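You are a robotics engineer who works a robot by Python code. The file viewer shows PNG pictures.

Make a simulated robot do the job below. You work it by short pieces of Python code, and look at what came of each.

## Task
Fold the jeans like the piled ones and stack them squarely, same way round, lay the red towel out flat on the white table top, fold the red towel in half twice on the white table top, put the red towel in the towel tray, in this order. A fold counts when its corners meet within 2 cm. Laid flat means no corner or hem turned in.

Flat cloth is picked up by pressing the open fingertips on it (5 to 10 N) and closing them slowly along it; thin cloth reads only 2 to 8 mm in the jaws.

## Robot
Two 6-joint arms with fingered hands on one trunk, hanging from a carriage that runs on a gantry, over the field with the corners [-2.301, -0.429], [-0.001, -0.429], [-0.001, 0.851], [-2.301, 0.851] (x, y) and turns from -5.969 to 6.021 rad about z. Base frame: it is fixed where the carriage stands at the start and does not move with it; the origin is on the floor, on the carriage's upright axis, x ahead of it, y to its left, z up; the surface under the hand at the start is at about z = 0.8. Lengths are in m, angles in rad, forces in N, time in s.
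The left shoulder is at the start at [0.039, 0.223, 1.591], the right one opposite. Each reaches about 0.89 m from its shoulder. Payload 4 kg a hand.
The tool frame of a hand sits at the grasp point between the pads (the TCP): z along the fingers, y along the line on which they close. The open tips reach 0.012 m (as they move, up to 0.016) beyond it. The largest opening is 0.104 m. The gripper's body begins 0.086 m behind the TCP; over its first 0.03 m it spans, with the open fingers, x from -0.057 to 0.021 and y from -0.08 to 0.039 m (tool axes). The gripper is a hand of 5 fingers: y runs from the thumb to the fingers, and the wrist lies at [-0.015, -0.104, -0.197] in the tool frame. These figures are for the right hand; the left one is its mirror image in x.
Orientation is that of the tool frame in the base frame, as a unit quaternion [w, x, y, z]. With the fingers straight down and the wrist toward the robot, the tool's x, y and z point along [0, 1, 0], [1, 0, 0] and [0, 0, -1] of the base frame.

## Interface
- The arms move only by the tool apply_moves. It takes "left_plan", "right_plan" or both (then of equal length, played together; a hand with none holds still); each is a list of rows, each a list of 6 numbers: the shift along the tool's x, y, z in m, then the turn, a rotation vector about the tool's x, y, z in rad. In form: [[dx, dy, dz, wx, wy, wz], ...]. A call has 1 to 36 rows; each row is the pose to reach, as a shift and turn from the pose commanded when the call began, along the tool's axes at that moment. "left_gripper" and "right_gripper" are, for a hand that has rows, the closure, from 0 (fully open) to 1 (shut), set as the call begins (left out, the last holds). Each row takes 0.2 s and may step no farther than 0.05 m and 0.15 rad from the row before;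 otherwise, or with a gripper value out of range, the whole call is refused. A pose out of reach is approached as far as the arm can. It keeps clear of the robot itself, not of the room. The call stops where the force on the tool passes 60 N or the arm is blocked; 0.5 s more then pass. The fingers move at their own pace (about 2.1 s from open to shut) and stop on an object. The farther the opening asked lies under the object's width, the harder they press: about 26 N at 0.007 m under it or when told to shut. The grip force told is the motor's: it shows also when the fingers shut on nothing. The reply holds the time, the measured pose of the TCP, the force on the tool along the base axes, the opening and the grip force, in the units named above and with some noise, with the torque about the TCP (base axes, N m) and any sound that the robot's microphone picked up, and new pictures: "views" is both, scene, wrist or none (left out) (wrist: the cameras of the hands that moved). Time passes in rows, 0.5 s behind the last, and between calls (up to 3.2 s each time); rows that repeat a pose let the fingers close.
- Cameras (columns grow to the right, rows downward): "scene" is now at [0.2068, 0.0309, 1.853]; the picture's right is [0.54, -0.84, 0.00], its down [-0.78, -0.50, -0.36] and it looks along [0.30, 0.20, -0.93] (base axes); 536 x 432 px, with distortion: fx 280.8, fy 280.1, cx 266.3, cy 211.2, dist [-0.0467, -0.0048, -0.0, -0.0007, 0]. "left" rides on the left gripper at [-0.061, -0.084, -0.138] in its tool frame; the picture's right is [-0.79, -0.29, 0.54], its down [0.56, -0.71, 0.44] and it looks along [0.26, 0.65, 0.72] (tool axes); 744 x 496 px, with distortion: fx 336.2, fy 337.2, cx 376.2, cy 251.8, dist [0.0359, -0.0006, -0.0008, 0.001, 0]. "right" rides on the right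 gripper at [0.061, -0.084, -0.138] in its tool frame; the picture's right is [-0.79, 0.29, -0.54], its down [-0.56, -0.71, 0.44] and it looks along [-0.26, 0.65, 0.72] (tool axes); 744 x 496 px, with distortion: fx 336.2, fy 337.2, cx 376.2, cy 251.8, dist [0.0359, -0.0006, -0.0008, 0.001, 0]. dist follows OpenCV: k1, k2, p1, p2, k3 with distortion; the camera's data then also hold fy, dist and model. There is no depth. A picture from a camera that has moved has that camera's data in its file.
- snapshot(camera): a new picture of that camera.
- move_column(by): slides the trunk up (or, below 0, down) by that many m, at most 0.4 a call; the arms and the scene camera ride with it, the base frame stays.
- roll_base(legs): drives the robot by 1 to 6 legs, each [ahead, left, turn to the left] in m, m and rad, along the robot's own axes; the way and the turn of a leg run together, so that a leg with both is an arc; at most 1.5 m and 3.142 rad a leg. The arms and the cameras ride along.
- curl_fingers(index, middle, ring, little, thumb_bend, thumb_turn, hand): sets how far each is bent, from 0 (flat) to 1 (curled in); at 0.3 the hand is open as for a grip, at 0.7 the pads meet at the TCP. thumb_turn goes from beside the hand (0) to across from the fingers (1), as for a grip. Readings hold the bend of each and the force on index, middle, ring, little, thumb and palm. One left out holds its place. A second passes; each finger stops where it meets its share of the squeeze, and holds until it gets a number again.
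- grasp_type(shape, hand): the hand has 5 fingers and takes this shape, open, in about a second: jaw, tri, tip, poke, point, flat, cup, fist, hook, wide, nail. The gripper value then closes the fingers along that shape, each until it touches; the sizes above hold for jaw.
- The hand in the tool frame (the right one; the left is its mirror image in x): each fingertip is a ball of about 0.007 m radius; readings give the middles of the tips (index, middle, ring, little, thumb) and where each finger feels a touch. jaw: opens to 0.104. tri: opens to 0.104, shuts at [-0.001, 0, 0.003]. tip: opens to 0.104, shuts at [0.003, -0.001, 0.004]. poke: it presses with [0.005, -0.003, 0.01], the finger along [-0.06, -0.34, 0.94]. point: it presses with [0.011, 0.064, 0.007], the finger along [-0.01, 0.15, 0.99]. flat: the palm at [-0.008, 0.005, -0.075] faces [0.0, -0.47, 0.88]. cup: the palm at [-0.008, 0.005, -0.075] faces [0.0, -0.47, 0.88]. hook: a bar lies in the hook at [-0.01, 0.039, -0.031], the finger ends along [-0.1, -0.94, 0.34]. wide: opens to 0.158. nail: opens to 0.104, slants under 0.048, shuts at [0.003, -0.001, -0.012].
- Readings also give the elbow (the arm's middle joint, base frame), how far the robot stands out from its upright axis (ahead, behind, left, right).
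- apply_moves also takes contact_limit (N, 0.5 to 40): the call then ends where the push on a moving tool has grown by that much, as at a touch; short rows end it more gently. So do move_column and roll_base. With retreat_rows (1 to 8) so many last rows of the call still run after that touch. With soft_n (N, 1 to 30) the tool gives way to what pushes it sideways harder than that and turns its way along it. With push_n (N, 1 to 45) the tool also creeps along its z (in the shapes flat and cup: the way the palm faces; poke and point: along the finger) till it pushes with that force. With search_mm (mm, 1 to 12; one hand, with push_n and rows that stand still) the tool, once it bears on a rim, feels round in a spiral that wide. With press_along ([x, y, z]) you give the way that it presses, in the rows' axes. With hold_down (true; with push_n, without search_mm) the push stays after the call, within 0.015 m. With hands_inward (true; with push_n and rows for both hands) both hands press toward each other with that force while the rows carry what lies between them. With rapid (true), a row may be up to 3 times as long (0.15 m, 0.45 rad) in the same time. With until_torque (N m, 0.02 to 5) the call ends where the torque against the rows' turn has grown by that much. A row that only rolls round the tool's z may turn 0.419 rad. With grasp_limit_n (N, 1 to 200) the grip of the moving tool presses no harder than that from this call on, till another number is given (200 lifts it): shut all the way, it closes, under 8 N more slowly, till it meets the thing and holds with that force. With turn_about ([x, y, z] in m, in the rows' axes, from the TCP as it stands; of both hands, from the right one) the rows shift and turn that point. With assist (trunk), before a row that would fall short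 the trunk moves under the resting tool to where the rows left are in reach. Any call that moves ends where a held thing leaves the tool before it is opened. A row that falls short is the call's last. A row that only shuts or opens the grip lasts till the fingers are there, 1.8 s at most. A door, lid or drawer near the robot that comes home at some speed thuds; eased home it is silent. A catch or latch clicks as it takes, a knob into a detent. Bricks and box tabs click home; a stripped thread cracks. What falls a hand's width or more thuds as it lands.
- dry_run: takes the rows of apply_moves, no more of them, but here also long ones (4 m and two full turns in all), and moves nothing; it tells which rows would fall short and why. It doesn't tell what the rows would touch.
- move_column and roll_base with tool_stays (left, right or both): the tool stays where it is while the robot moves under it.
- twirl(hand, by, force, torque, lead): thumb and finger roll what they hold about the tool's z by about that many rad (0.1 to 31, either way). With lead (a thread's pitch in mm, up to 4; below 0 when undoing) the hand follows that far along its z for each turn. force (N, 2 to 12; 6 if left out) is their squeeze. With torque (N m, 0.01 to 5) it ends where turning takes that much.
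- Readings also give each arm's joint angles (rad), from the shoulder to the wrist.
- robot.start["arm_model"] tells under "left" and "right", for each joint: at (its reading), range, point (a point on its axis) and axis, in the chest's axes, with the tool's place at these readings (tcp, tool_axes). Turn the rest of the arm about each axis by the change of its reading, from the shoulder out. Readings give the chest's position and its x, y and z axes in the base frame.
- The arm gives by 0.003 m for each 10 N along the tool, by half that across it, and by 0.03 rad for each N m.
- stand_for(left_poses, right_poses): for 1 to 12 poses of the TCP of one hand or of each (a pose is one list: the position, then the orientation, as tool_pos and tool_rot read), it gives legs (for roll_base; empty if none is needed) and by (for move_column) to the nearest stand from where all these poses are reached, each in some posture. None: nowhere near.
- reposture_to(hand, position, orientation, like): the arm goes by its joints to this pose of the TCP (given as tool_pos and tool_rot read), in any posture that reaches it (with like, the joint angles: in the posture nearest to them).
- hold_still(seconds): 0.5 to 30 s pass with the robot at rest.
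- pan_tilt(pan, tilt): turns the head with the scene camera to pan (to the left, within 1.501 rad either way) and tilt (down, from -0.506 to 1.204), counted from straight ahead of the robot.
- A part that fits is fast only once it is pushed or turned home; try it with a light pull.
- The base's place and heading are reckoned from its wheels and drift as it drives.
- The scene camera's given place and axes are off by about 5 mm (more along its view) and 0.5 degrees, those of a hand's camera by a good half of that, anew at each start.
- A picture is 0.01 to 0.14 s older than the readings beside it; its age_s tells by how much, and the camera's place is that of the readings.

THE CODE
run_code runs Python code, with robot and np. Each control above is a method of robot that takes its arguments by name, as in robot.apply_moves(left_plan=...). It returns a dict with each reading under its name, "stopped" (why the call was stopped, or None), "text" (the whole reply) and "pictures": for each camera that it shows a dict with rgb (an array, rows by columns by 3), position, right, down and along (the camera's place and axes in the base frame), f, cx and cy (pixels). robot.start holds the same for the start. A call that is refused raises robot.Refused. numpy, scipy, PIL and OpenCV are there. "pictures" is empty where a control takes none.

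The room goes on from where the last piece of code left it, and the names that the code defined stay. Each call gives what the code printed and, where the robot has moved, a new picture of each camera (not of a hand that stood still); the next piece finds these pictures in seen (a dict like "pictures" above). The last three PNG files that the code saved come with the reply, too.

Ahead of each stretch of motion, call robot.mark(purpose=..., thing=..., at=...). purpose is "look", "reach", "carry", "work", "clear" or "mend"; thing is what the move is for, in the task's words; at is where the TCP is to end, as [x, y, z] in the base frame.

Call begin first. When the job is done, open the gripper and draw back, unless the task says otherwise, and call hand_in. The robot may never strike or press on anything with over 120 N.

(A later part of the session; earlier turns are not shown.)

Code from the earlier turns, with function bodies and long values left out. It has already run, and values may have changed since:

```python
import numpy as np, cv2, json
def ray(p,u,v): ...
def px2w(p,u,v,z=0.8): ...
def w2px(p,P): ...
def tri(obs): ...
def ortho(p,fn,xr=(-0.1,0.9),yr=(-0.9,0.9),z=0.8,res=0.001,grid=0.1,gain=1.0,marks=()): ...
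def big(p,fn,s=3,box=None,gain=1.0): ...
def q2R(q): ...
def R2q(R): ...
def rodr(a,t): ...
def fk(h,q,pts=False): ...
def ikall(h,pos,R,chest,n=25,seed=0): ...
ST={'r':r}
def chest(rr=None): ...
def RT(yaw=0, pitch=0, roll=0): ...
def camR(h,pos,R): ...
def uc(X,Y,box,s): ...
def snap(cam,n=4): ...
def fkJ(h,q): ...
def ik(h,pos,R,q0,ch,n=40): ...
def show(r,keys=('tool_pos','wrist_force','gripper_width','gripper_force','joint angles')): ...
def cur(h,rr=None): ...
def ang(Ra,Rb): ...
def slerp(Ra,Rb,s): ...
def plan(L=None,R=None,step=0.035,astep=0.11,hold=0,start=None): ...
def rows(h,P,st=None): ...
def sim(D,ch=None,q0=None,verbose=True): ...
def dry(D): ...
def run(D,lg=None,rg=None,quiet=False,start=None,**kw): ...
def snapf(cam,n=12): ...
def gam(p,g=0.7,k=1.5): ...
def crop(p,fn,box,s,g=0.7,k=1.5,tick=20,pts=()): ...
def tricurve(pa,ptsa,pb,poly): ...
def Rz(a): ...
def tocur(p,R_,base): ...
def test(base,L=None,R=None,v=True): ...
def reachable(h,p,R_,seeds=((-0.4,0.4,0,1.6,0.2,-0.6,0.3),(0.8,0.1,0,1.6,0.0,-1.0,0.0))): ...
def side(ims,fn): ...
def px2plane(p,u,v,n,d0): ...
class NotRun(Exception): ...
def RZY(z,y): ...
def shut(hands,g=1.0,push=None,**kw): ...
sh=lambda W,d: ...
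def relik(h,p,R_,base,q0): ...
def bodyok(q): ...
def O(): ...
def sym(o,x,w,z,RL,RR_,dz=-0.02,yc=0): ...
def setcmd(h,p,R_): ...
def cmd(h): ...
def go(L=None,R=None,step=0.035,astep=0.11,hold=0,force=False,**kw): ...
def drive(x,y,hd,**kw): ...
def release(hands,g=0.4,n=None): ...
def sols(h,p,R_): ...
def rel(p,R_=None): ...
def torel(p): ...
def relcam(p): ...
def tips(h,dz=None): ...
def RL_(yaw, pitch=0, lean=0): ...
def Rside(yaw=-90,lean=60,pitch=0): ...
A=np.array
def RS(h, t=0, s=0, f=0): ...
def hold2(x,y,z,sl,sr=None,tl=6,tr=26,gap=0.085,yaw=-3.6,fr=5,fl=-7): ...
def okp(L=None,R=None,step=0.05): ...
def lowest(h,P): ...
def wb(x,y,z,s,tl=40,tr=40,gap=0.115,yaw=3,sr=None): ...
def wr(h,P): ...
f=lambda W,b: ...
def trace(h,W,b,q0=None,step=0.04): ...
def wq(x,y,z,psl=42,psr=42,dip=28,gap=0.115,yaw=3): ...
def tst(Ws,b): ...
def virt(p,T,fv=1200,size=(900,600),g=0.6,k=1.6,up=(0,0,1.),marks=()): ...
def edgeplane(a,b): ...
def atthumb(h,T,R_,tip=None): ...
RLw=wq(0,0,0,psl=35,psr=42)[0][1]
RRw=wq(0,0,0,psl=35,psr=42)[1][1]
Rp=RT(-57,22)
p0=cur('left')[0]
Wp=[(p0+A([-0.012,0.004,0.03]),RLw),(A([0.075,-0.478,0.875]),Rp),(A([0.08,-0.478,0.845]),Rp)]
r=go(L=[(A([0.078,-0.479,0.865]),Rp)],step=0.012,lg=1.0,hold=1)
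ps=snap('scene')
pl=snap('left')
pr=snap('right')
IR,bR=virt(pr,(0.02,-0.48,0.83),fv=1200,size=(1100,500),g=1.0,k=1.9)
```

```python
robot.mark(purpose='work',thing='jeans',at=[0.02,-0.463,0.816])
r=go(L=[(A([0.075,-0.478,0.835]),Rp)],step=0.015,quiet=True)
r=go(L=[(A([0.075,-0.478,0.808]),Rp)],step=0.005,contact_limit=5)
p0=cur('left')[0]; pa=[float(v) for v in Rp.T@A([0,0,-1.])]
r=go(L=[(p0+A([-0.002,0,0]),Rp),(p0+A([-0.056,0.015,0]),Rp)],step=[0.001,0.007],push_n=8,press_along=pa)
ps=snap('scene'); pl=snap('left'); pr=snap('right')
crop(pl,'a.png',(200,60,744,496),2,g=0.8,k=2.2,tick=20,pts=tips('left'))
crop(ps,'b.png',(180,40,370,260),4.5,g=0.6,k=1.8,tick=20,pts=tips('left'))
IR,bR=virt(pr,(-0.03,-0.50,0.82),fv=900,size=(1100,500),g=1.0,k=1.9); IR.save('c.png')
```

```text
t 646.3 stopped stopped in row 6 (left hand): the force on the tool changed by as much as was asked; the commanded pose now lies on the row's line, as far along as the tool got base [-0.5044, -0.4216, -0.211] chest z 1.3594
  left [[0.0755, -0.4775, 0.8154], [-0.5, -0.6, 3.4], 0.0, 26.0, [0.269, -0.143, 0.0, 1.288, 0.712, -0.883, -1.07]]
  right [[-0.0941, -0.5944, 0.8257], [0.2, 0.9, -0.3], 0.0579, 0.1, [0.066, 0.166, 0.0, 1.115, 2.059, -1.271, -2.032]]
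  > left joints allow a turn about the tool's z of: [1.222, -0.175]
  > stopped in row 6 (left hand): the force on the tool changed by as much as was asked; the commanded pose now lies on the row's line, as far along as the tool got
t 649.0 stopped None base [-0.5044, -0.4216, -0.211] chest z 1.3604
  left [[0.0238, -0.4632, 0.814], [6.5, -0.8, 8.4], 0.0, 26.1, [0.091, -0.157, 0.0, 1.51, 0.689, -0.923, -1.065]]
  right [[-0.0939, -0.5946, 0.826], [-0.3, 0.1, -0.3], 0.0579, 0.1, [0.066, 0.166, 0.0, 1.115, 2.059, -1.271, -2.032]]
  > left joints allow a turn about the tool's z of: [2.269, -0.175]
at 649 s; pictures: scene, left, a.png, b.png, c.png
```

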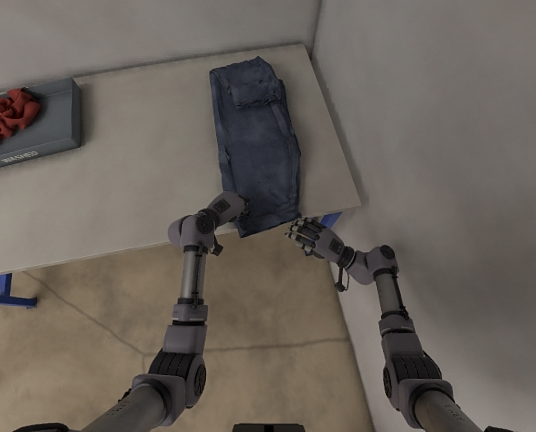

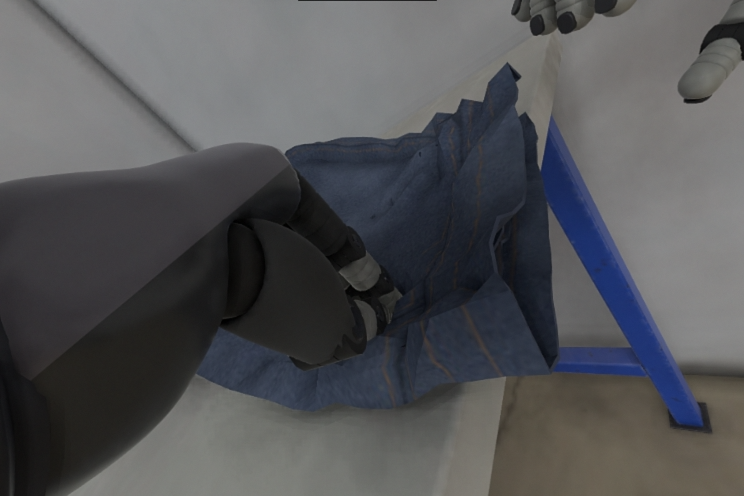

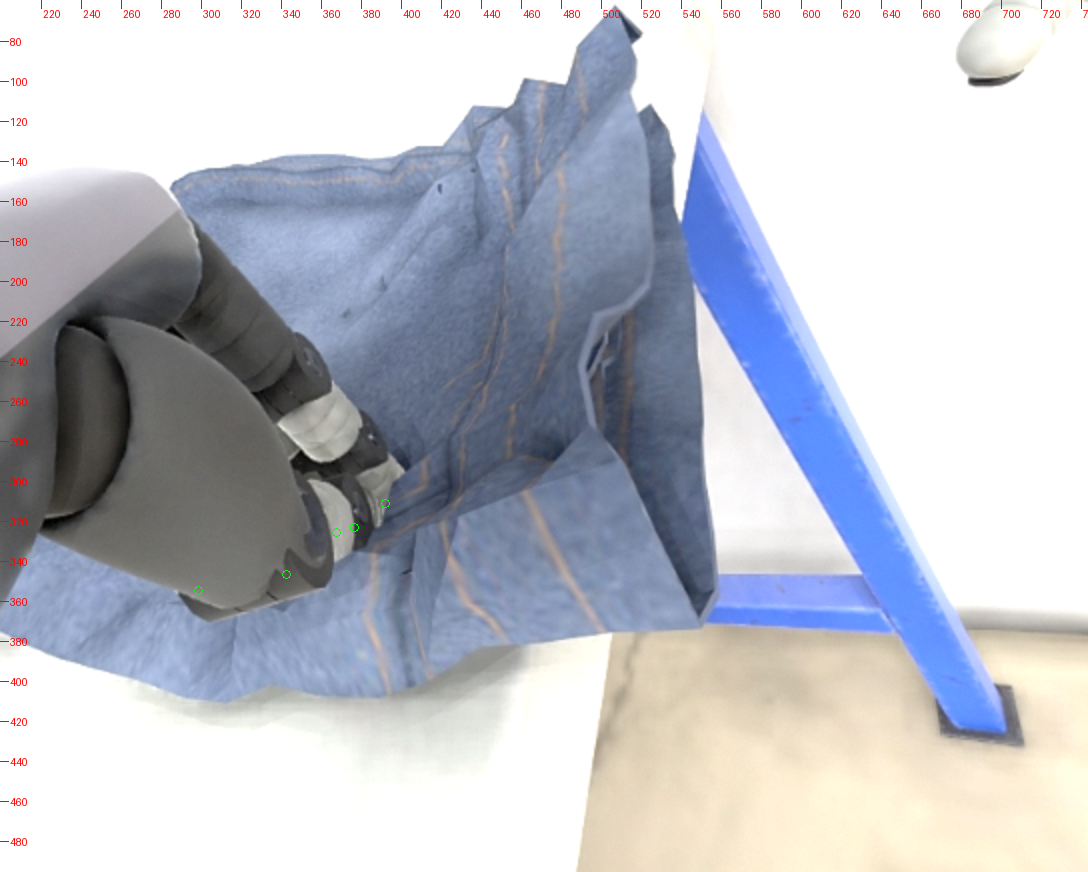

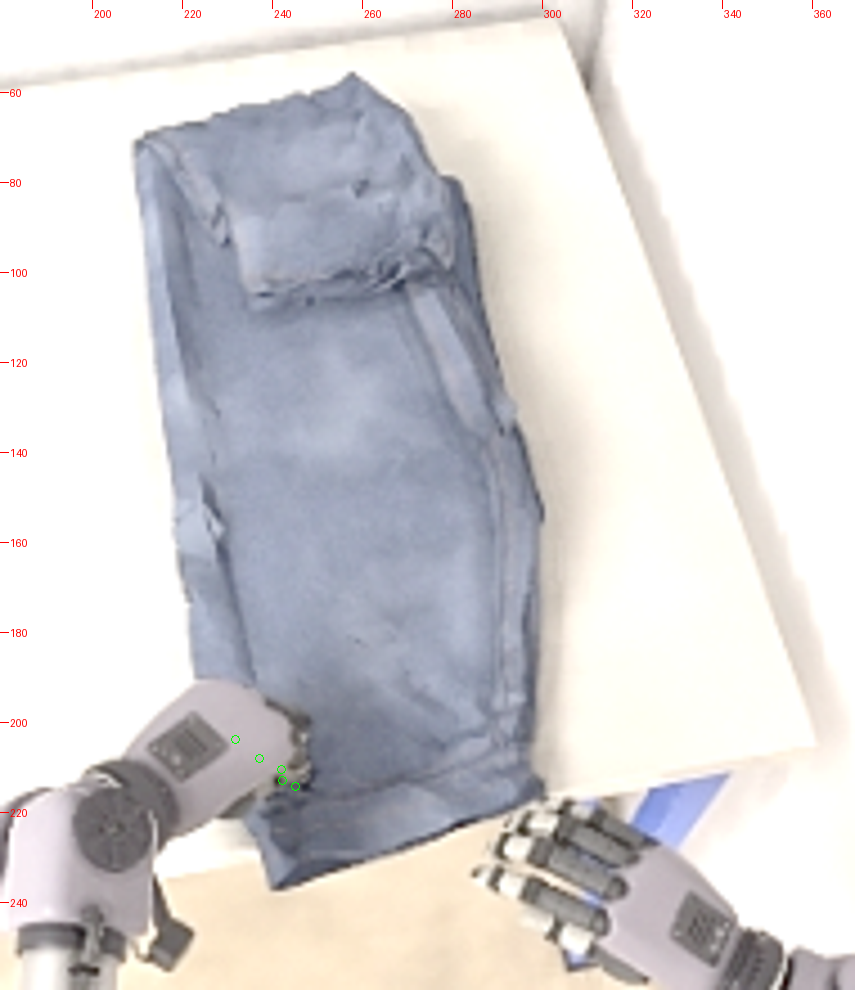

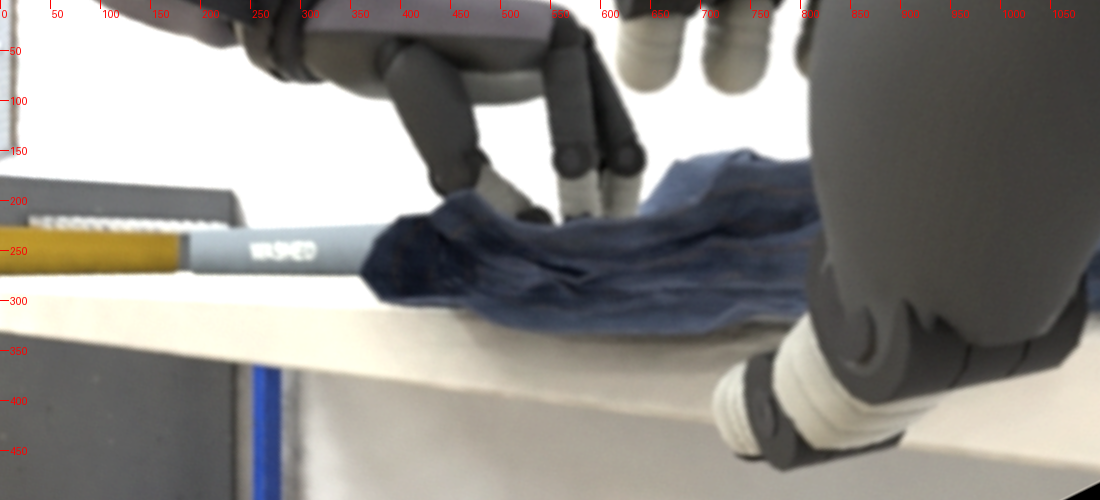

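```python
robot.mark(purpose='work',thing='jeans',at=[-0.008,-0.452,0.815])
p0=cur('left')[0]
r=go(L=[(p0+A([-0.035,0.012,0]),Rp)],step=0.007,push_n=8,press_along=pa)
ps=snap('scene'); pl=snap('left'); pr=snap('right')
crop(pl,'a.png',(200,0,744,496),1.8,g=0.8,k=2.2,tick=20,pts=tips('left'))
ortho(gam(ps,0.6,1.5),'b.png',(-0.2,0.75),(-0.85,-0.25),0.81,0.001,0.05)
IR,bR=virt(pr,(-0.03,-0.53,0.82),fv=800,size=(1100,500),g=1.0,k=1.9); IR.save('c.png')
```

```text
t 650.9 stopped None base [-0.5045, -0.4216, -0.211] chest z 1.3603
  left [[-0.0093, -0.4516, 0.8139], [6.1, -0.9, 7.9], 0.0, 26.4, [-0.012, -0.161, 0.0, 1.63, 0.689, -0.955, -1.068]]
  right [[-0.0939, -0.5945, 0.826], [-0.1, 0.0, 0.0], 0.0579, 0.0, [0.066, 0.166, 0.0, 1.115, 2.059, -1.271, -2.032]]
  > left joints allow a turn about the tool's z of: [2.094, 0.0]
at 651 s; pictures: scene, left, a.png, b.png, c.png
```

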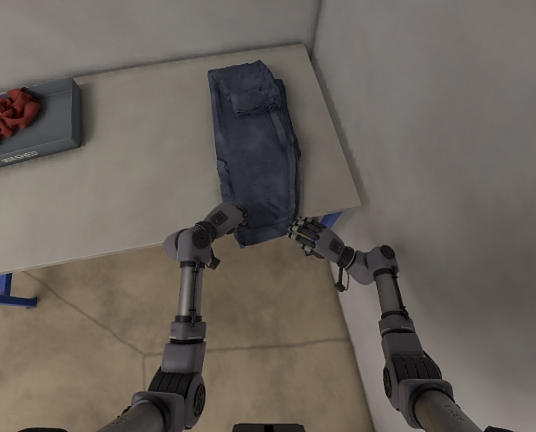

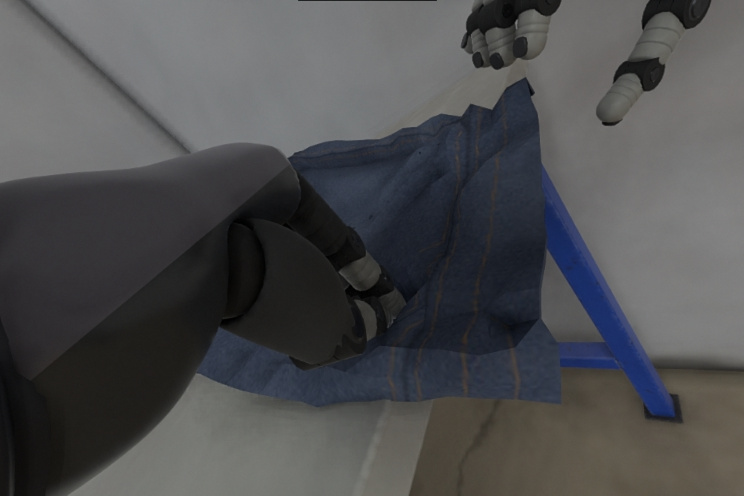

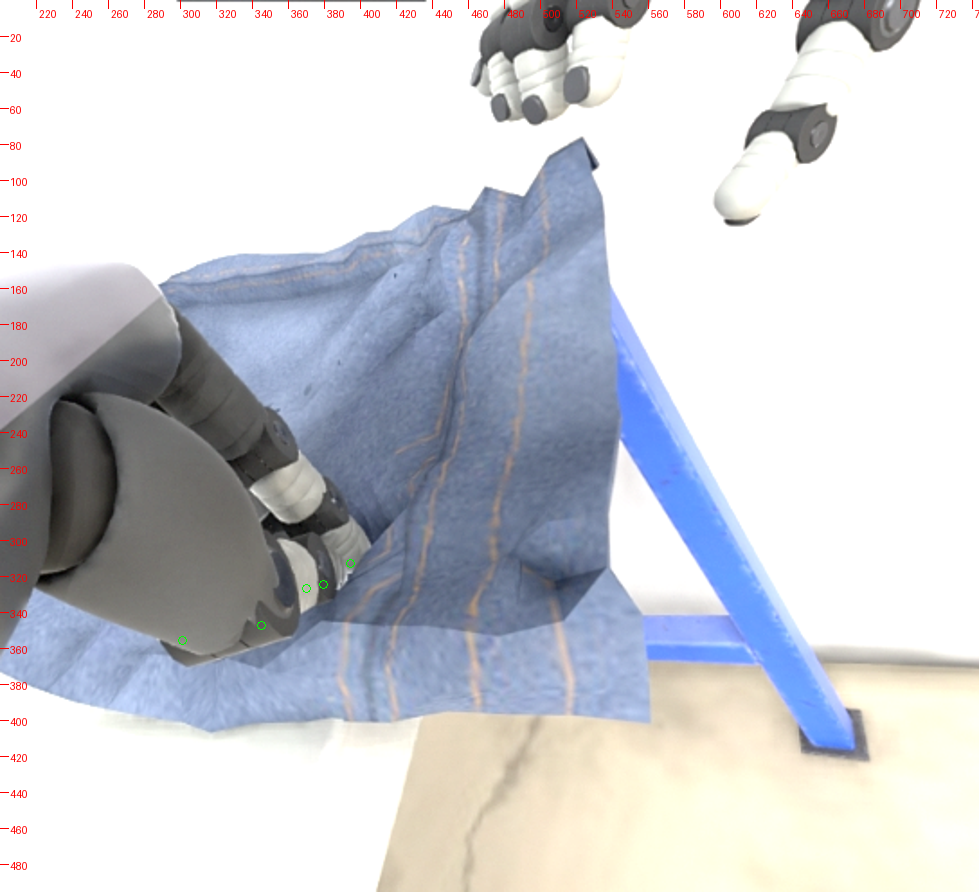

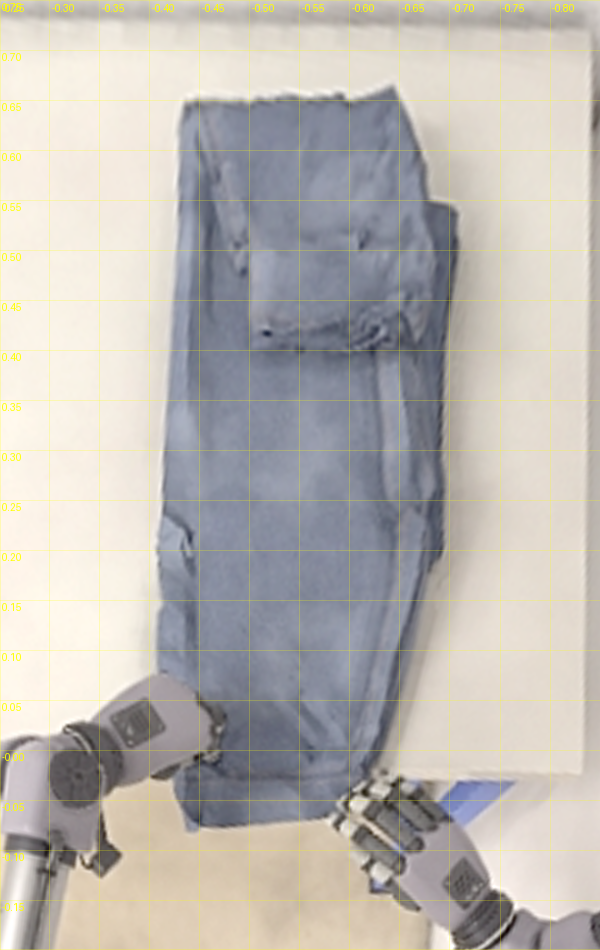

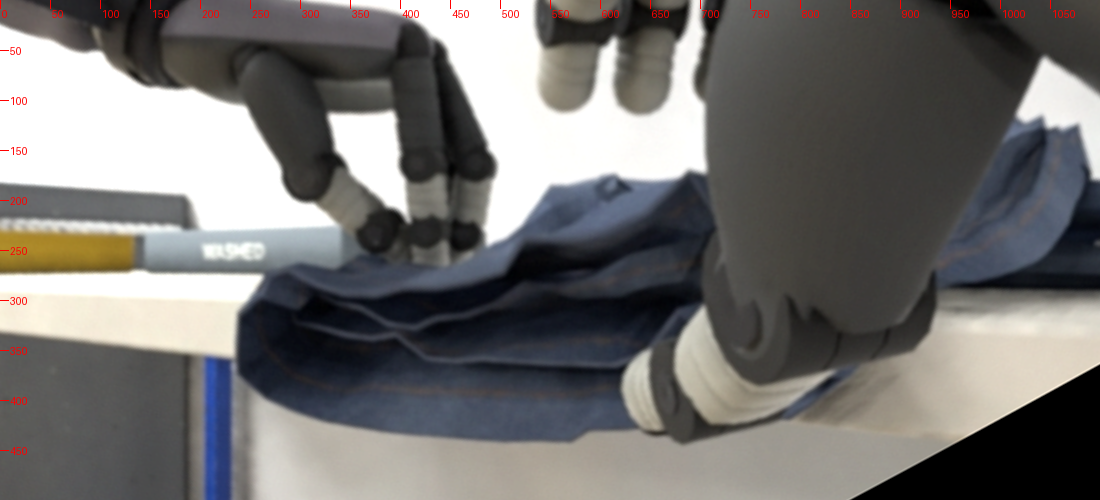

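```python
robot.mark(purpose='reach',thing='jeans',at=[-0.125,-0.435,0.80])
Rm=slerp(Rp,RLw,0.25)
WL=[(A([-0.015,-0.447,0.855]),Rp),(A([-0.125,-0.425,0.865]),slerp(Rp,RLw,0.7)),(A([-0.125,-0.437,0.805]),RLw)]
pR=cur('right')[0]
WR=[(pR+A([-0.008,-0.004,0]),RRw),(A([-0.115,-0.60,0.82]),RRw),(A([-0.115,-0.60,0.815]),RRw)]
r=go(L=WL[:1],step=0.02,quiet=True)
r=go(L=WL[1:],R=WR[1:],step=0.025,lg=0.08,rg=0.08,hold=1)
ps=snap('scene'); pl=snap('left'); pr=snap('right')
print(np.round(tips('left'),3),np.round(tips('right'),3))
IL,bL=virt(pl,(-0.06,-0.53,0.80),fv=900,size=(1100,500),g=0.8,k=2.0); IR,bR=virt(pr,(-0.06,-0.50,0.80),fv=900,size=(1100,500),g=0.8,k=2.0)
IL.save('a.png'); IR.save('b.png')
crop(ps,'c.png',(200,190,340,290),7,g=0.6,k=1.8,tick=10)
```

```text
t 654.3 stopped None base [-0.5045, -0.4216, -0.211] chest z 1.3589
  left [[-0.1301, -0.4349, 0.8009], [-0.1, 0.1, 0.1], 0.0954, 0.0, [-0.283, 0.086, 0.0, 1.361, 2.293, -0.942, -2.328]]
  right [[-0.1149, -0.5989, 0.8173], [-0.2, 1.3, -0.1], 0.0955, 0.0, [0.031, 0.185, 0.0, 1.112, 2.089, -1.29, -2.063]]
  > left joints allow a turn about the tool's z of: [1.92, -1.571]
  > right joints allow a turn about the tool's z of: [1.222, -1.571]
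[[-0.119 -0.465  0.847]
 [-0.104 -0.452  0.847]
 [-0.09  -0.437  0.849]
 [-0.08  -0.409  0.853]
 [-0.146 -0.416  0.75 ]] [[-0.105 -0.57   0.865]
 [-0.089 -0.582  0.863]
 [-0.075 -0.599  0.866]
 [-0.068 -0.626  0.867]
 [-0.13  -0.616  0.765]]
at 654 s; pictures: scene, right, left, a.png, b.png, c.png
```

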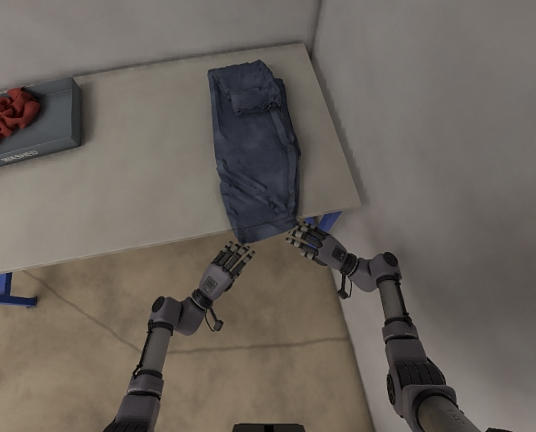

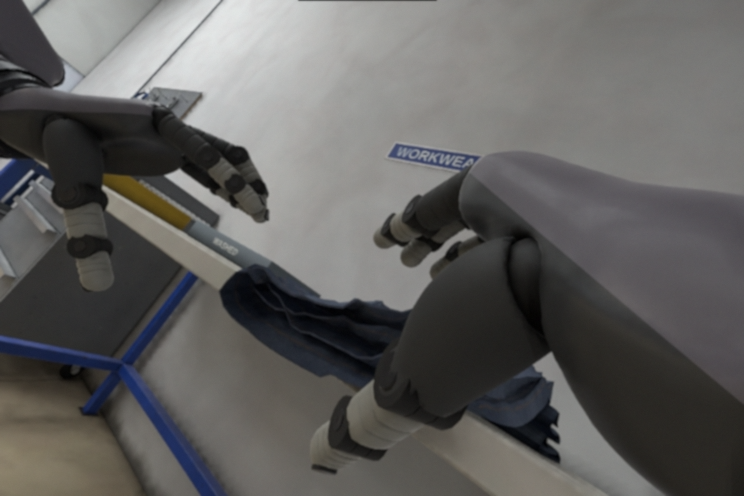

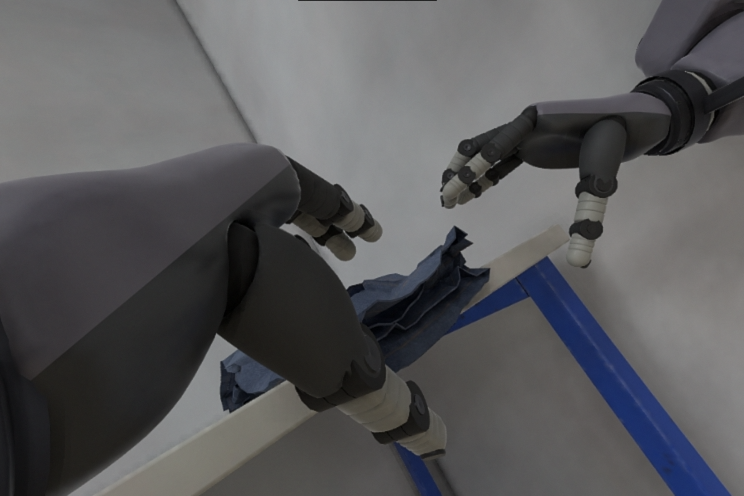

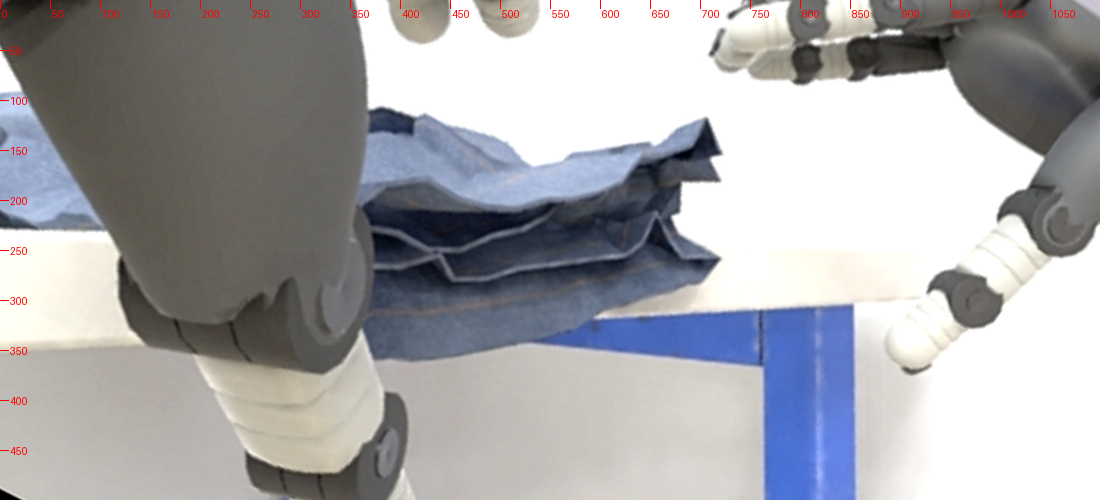

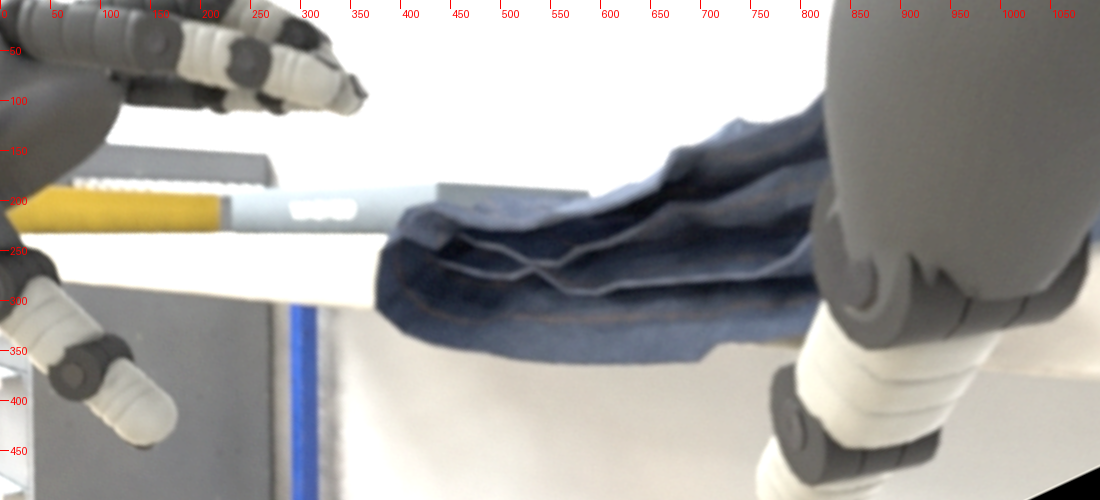

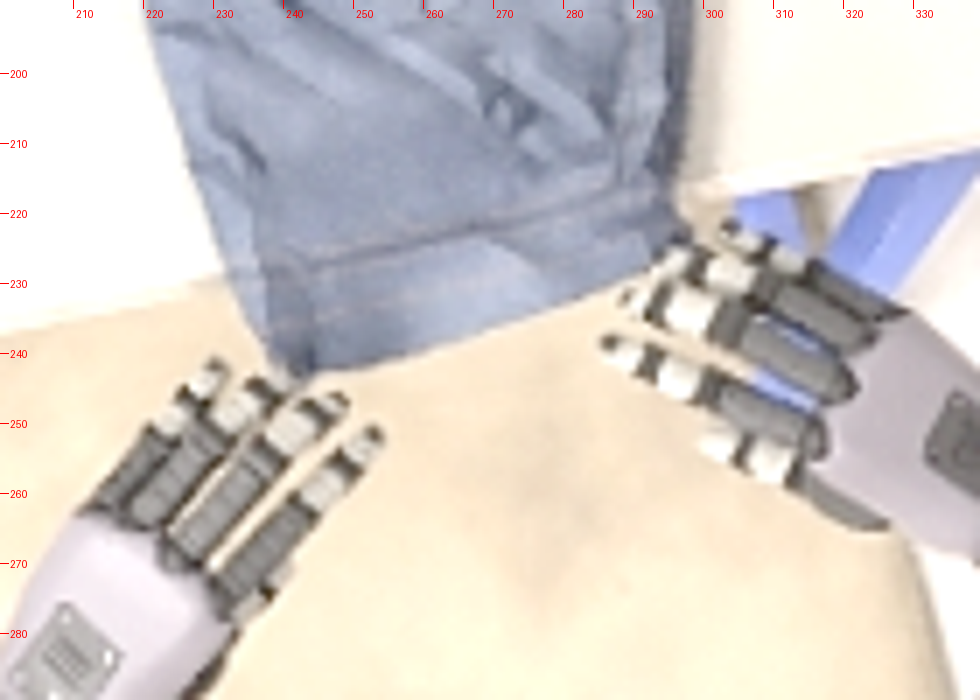

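```python
print('cross',tri([bL(440,253),bR(540,263)]))
print('dip3',tri([bL(455,281),bR(565,291)]))
crop(pr,'a.png',(440,340,620,490),6,g=0.7,k=2.2,tick=10)
for x in (-0.045,-0.06,-0.075):
    print(x,'L-cam',[px2plane(*bL(*q),A([1.,0,0]),x).round(3) for q in((719,260),(708,118),(720,181),(600,315),(430,360))])
    print(x,'R-cam',[px2plane(*bR(*q),A([1.,0,0]),x).round(3) for q in((378,290),(410,205),(440,345),(600,364),(705,360))])
print('scene',[px2w(ps,u,v,z).round(3) for u,v,z in((241,243.5,0.80),(265,237,0.81),(290,228,0.82),(298,222,0.81))])
```

```text
cross (array([-0.055, -0.492,  0.797]), [0.0015254925677408067, 0.001525492567740976])
dip3 (array([-0.052, -0.499,  0.789]), [0.0016708804385038118, 0.001670880438503818])
-0.045 L-cam [array([-0.045, -0.632,  0.797]), array([-0.045, -0.626,  0.854]), array([-0.045, -0.633,  0.829]), array([-0.045, -0.566,  0.777]), array([-0.045, -0.495,  0.766])]
-0.045 R-cam [array([-0.045, -0.394,  0.782]), array([-0.045, -0.414,  0.816]), array([-0.045, -0.432,  0.764]), array([-0.045, -0.508,  0.764]), array([-0.045, -0.546,  0.769])]
-0.06 L-cam [array([-0.06 , -0.614,  0.797]), array([-0.06 , -0.608,  0.85 ]), array([-0.06 , -0.615,  0.827]), array([-0.06 , -0.552,  0.778]), array([-0.06 , -0.485,  0.768])]
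-0.06 R-cam [array([-0.06 , -0.414,  0.784]), array([-0.06 , -0.433,  0.815]), array([-0.06 , -0.449,  0.766]), array([-0.06 , -0.52 ,  0.767]), array([-0.06 , -0.555,  0.772])]
-0.075 L-cam [array([-0.075, -0.596,  0.797]), array([-0.075, -0.59 ,  0.847]), array([-0.075, -0.596,  0.825]), array([-0.075, -0.538,  0.78 ]), array([-0.075, -0.475,  0.77 ])]
-0.075 R-cam [array([-0.075, -0.434,  0.786]), array([-0.075, -0.451,  0.814]), array([-0.075, -0.466,  0.769]), array([-0.075, -0.532,  0.77 ]), array([-0.075, -0.565,  0.774])]
scene [array([-0.067, -0.44 ,  0.8  ]), array([-0.065, -0.514,  0.81 ]), array([-0.056, -0.593,  0.82 ]), array([-0.04 , -0.623,  0.81 ])]
at 654 s; pictures: a.png
```

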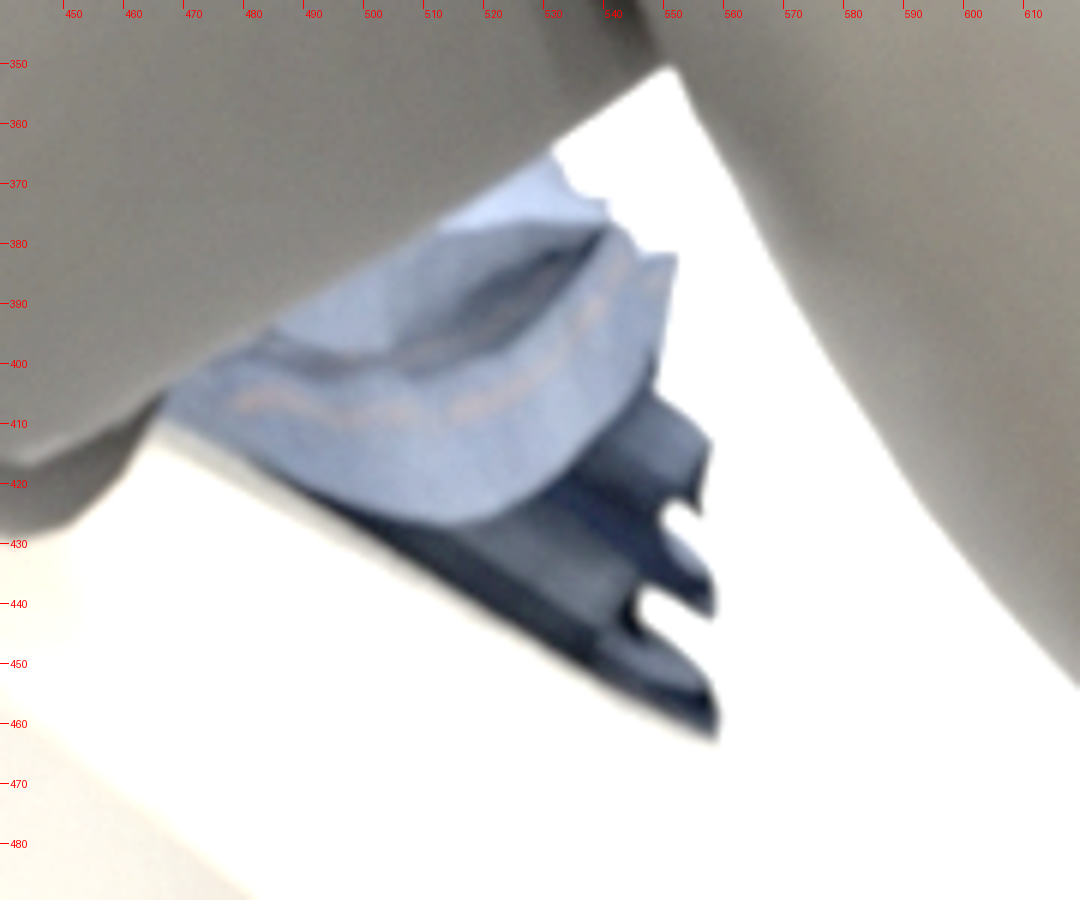

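```python
RL18=wq(0,0,0,psl=35,psr=42,dip=18)[0][1]
robot.mark(purpose='reach',thing='jeans',at=[-0.026,-0.467,0.828])
r=go(L=[(A([-0.075,-0.44,0.793]),RL18),(A([-0.027,-0.467,0.795]),RL18)],step=[0.02,0.012],astep=0.07,contact_limit=None,quiet=True) if False else go(L=[(A([-0.075,-0.44,0.793]),RL18),(A([-0.027,-0.467,0.795]),RL18)],step=[0.02,0.012],astep=0.07)
print(np.round(tips('left'),3))
pl=snap('left'); pr=snap('right')
IL,bL=virt(pl,(-0.04,-0.49,0.80),fv=600,size=(1100,500),g=0.8,k=2.0); IR,bR=virt(pr,(-0.06,-0.48,0.80),fv=1100,size=(1100,500),g=0.8,k=2.0)
IL.save('a.png'); IR.save('b.png')
```

```text
t 656.4 stopped None base [-0.5045, -0.4216, -0.211] chest z 1.3588
  left [[-0.0342, -0.4657, 0.7908], [-0.7, -0.4, 0.0], 0.0954, 0.0, [0.276, 0.058, 0.0, 0.428, 2.477, -1.368, -2.648]]
  right [[-0.1149, -0.599, 0.8173], [-0.3, -0.5, -0.6], 0.0955, 0.2, [0.031, 0.185, 0.0, 1.114, 2.089, -1.29, -2.063]]
  > left joints allow a turn about the tool's z of: [1.222, -1.047]
[[-0.028 -0.489  0.841]
 [-0.013 -0.476  0.842]
 [ 0.001 -0.461  0.843]
 [ 0.01  -0.433  0.844]
 [-0.044 -0.454  0.737]]
at 656 s; pictures: scene, left, a.png, b.png
```

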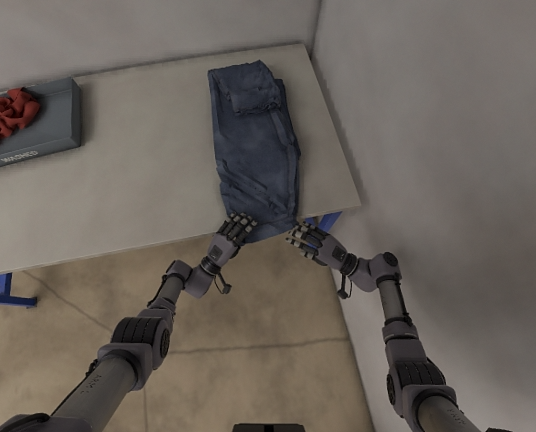

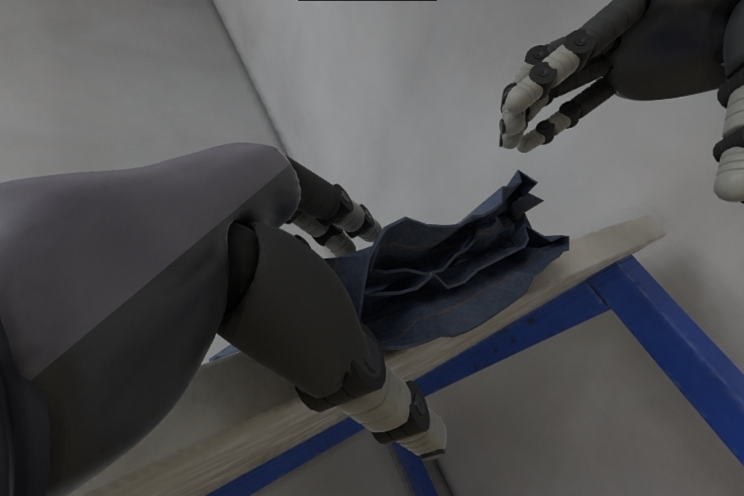

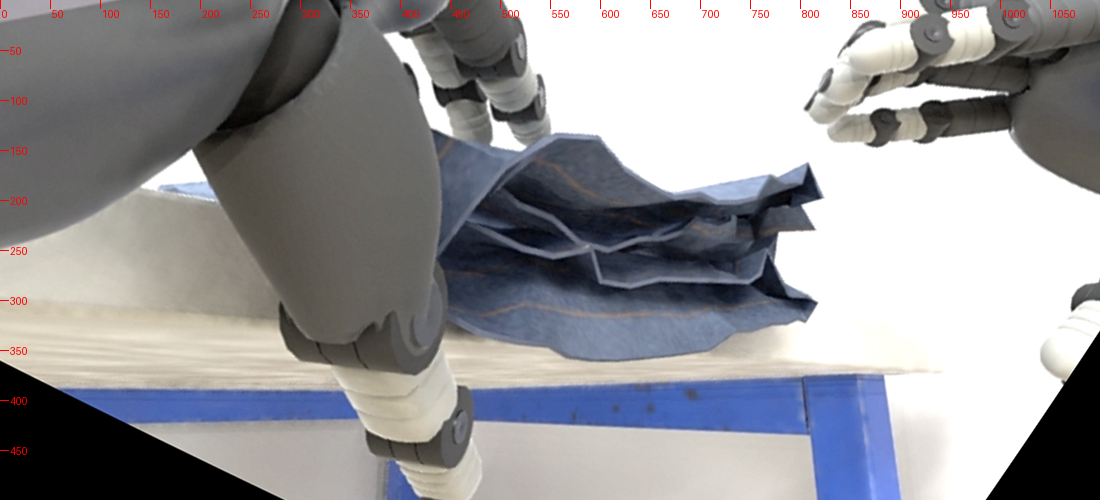

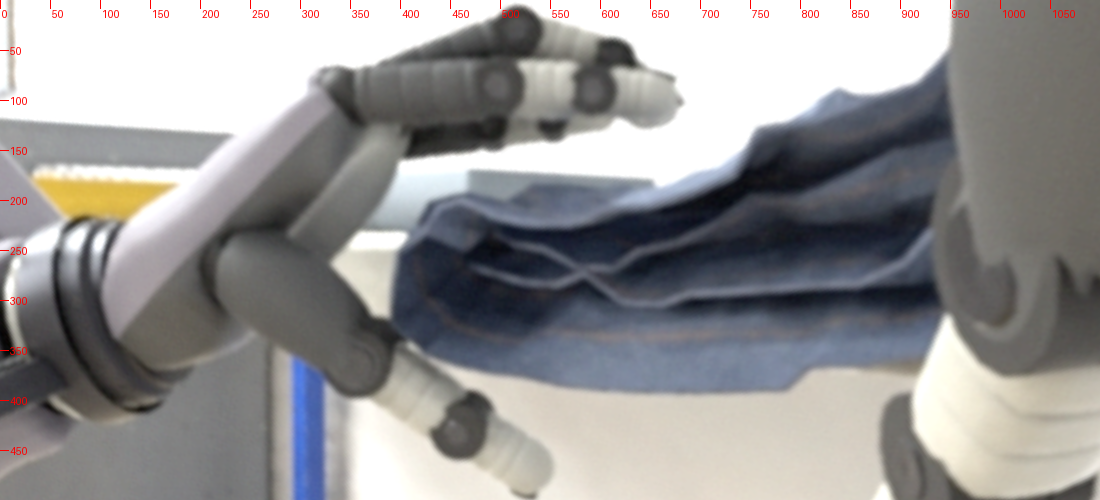

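```python
RL22=wq(0,0,0,psl=35,psr=42,dip=22)[0][1]
r=go(L=[(A([-0.028,-0.466,0.812]),RL18),(A([-0.026,-0.466,0.829]),RL22)],step=0.0042,astep=0.05,hold=3,lg=1.0)
print(r['left_finger forces'],np.round(tips('left'),3))
pl=snap('left'); pr=snap('right')
IL,bL=virt(pl,(-0.04,-0.49,0.82),fv=600,size=(1100,500),g=0.8,k=2.0); IR,bR=virt(pr,(-0.06,-0.48,0.81),fv=1100,size=(1100,500),g=0.8,k=2.0)
IL.save('a.png'); IR.save('b.png')
```

```text
t 659.2 stopped None base [-0.5045, -0.4216, -0.211] chest z 1.3588
  left [[-0.0309, -0.4636, 0.8243], [0.0, 0.2, 0.4], 0.0161, 0.0, [0.003, 0.065, 0.0, 1.084, 2.344, -1.019, -2.354]]
  right [[-0.1147, -0.5991, 0.8173], [-0.1, -0.3, -0.4], 0.0955, 0.0, [0.031, 0.185, 0.0, 1.114, 2.089, -1.29, -2.063]]
  > left joints allow a turn about the tool's z of: [1.745, -1.571]
[0.1, 0.1, 0.1, 0.0, 0.1, 0.0] [[-0.031 -0.475  0.834]
 [-0.017 -0.465  0.835]
 [-0.006 -0.451  0.837]
 [ 0.003 -0.43   0.841]
 [-0.033 -0.46   0.806]]
at 659 s; pictures: scene, left, a.png, b.png
```

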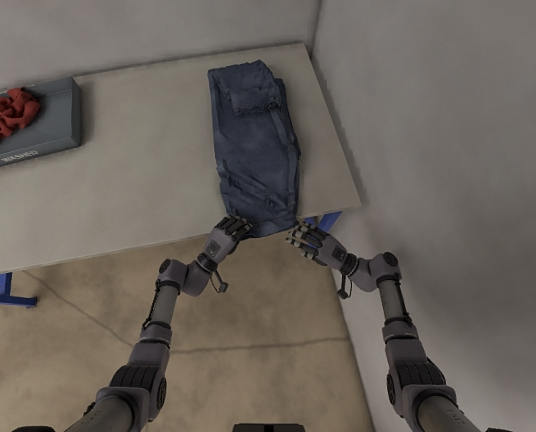

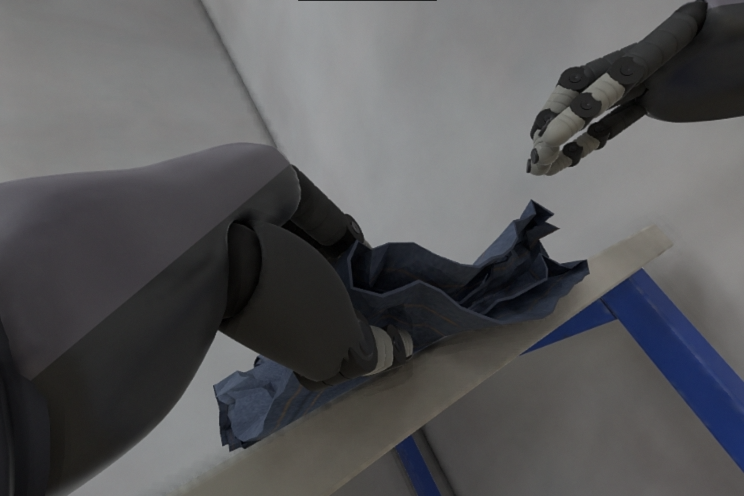

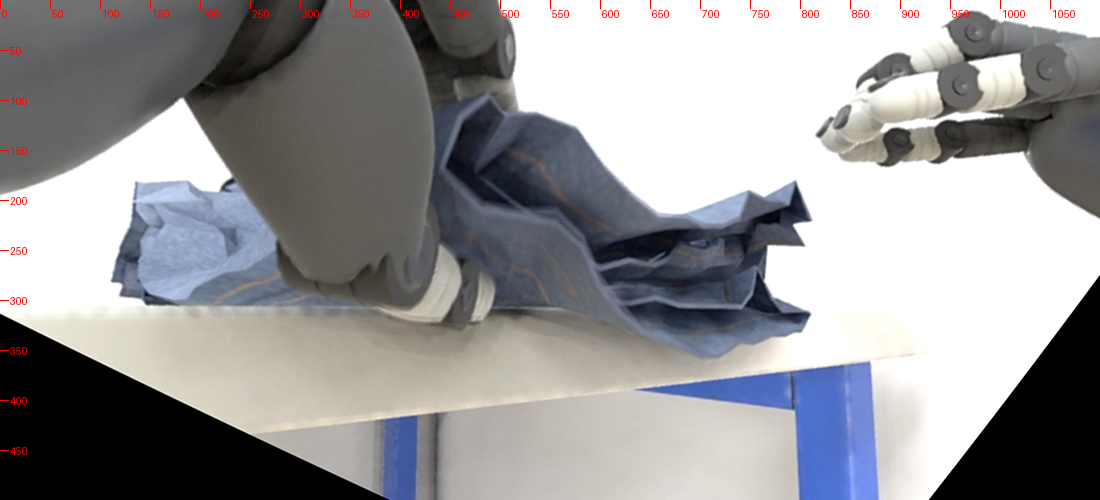

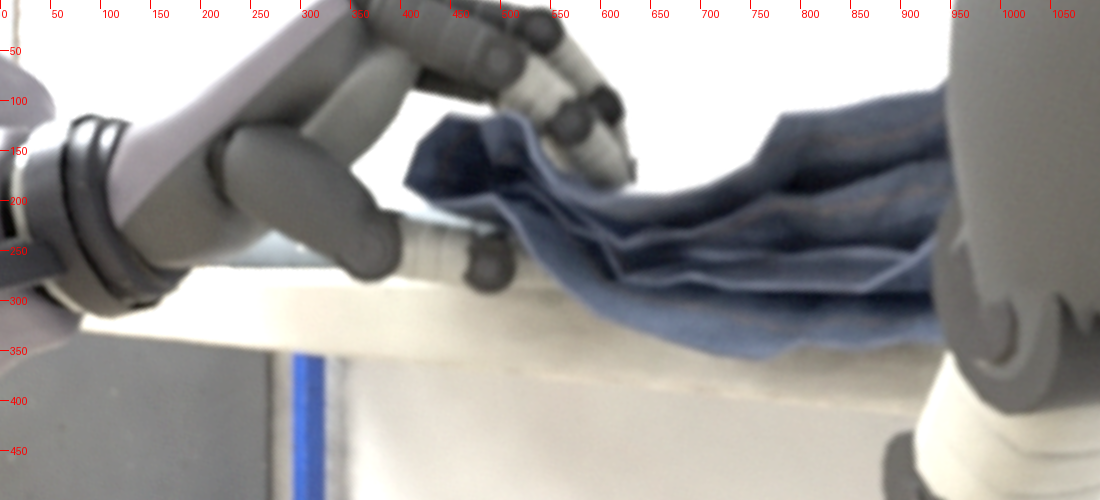

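```python
r=robot.hold_still(seconds=0.6); ST['r']=r; print(r['left_gripper_width'],r['left_gripper_force'],r['left_finger forces'])
robot.mark(purpose='work',thing='jeans',at=[-0.066,-0.445,0.835])
r=go(L=[(A([-0.068,-0.444,0.836]),RL22)],step=0.008,hold=1)
ps=snap('scene'); pl=snap('left'); pr=snap('right')
IL,bL=virt(pl,(-0.07,-0.54,0.81),fv=800,size=(1100,500),g=0.8,k=2.0); IR,bR=virt(pr,(-0.08,-0.50,0.81),fv=800,size=(1100,500),g=0.8,k=2.0)
IL.save('a.png'); IR.save('b.png')
ortho(gam(ps,0.6,1.5),'c.png',(-0.2,0.75),(-0.85,-0.25),0.81,0.001,0.05)
```

```text
0.0001 26.1 [0.1, 0.0, 0.1, 0.0, 0.0, 0.0]
t 662.5 stopped None base [-0.5045, -0.4216, -0.211] chest z 1.3588
  left [[-0.072, -0.444, 0.8319], [5.5, -1.3, -0.6], 0.0001, 26.1, [-0.141, 0.094, 0.0, 1.262, 2.361, -0.998, -2.33]]
  right [[-0.1154, -0.6002, 0.817], [1.2, -0.3, -0.2], 0.0955, 0.1, [0.033, 0.185, 0.0, 1.112, 2.089, -1.29, -2.063]]
  > left joints allow a turn about the tool's z of: [1.92, -1.222]
at 663 s; pictures: scene, left, a.png, b.png, c.png
```

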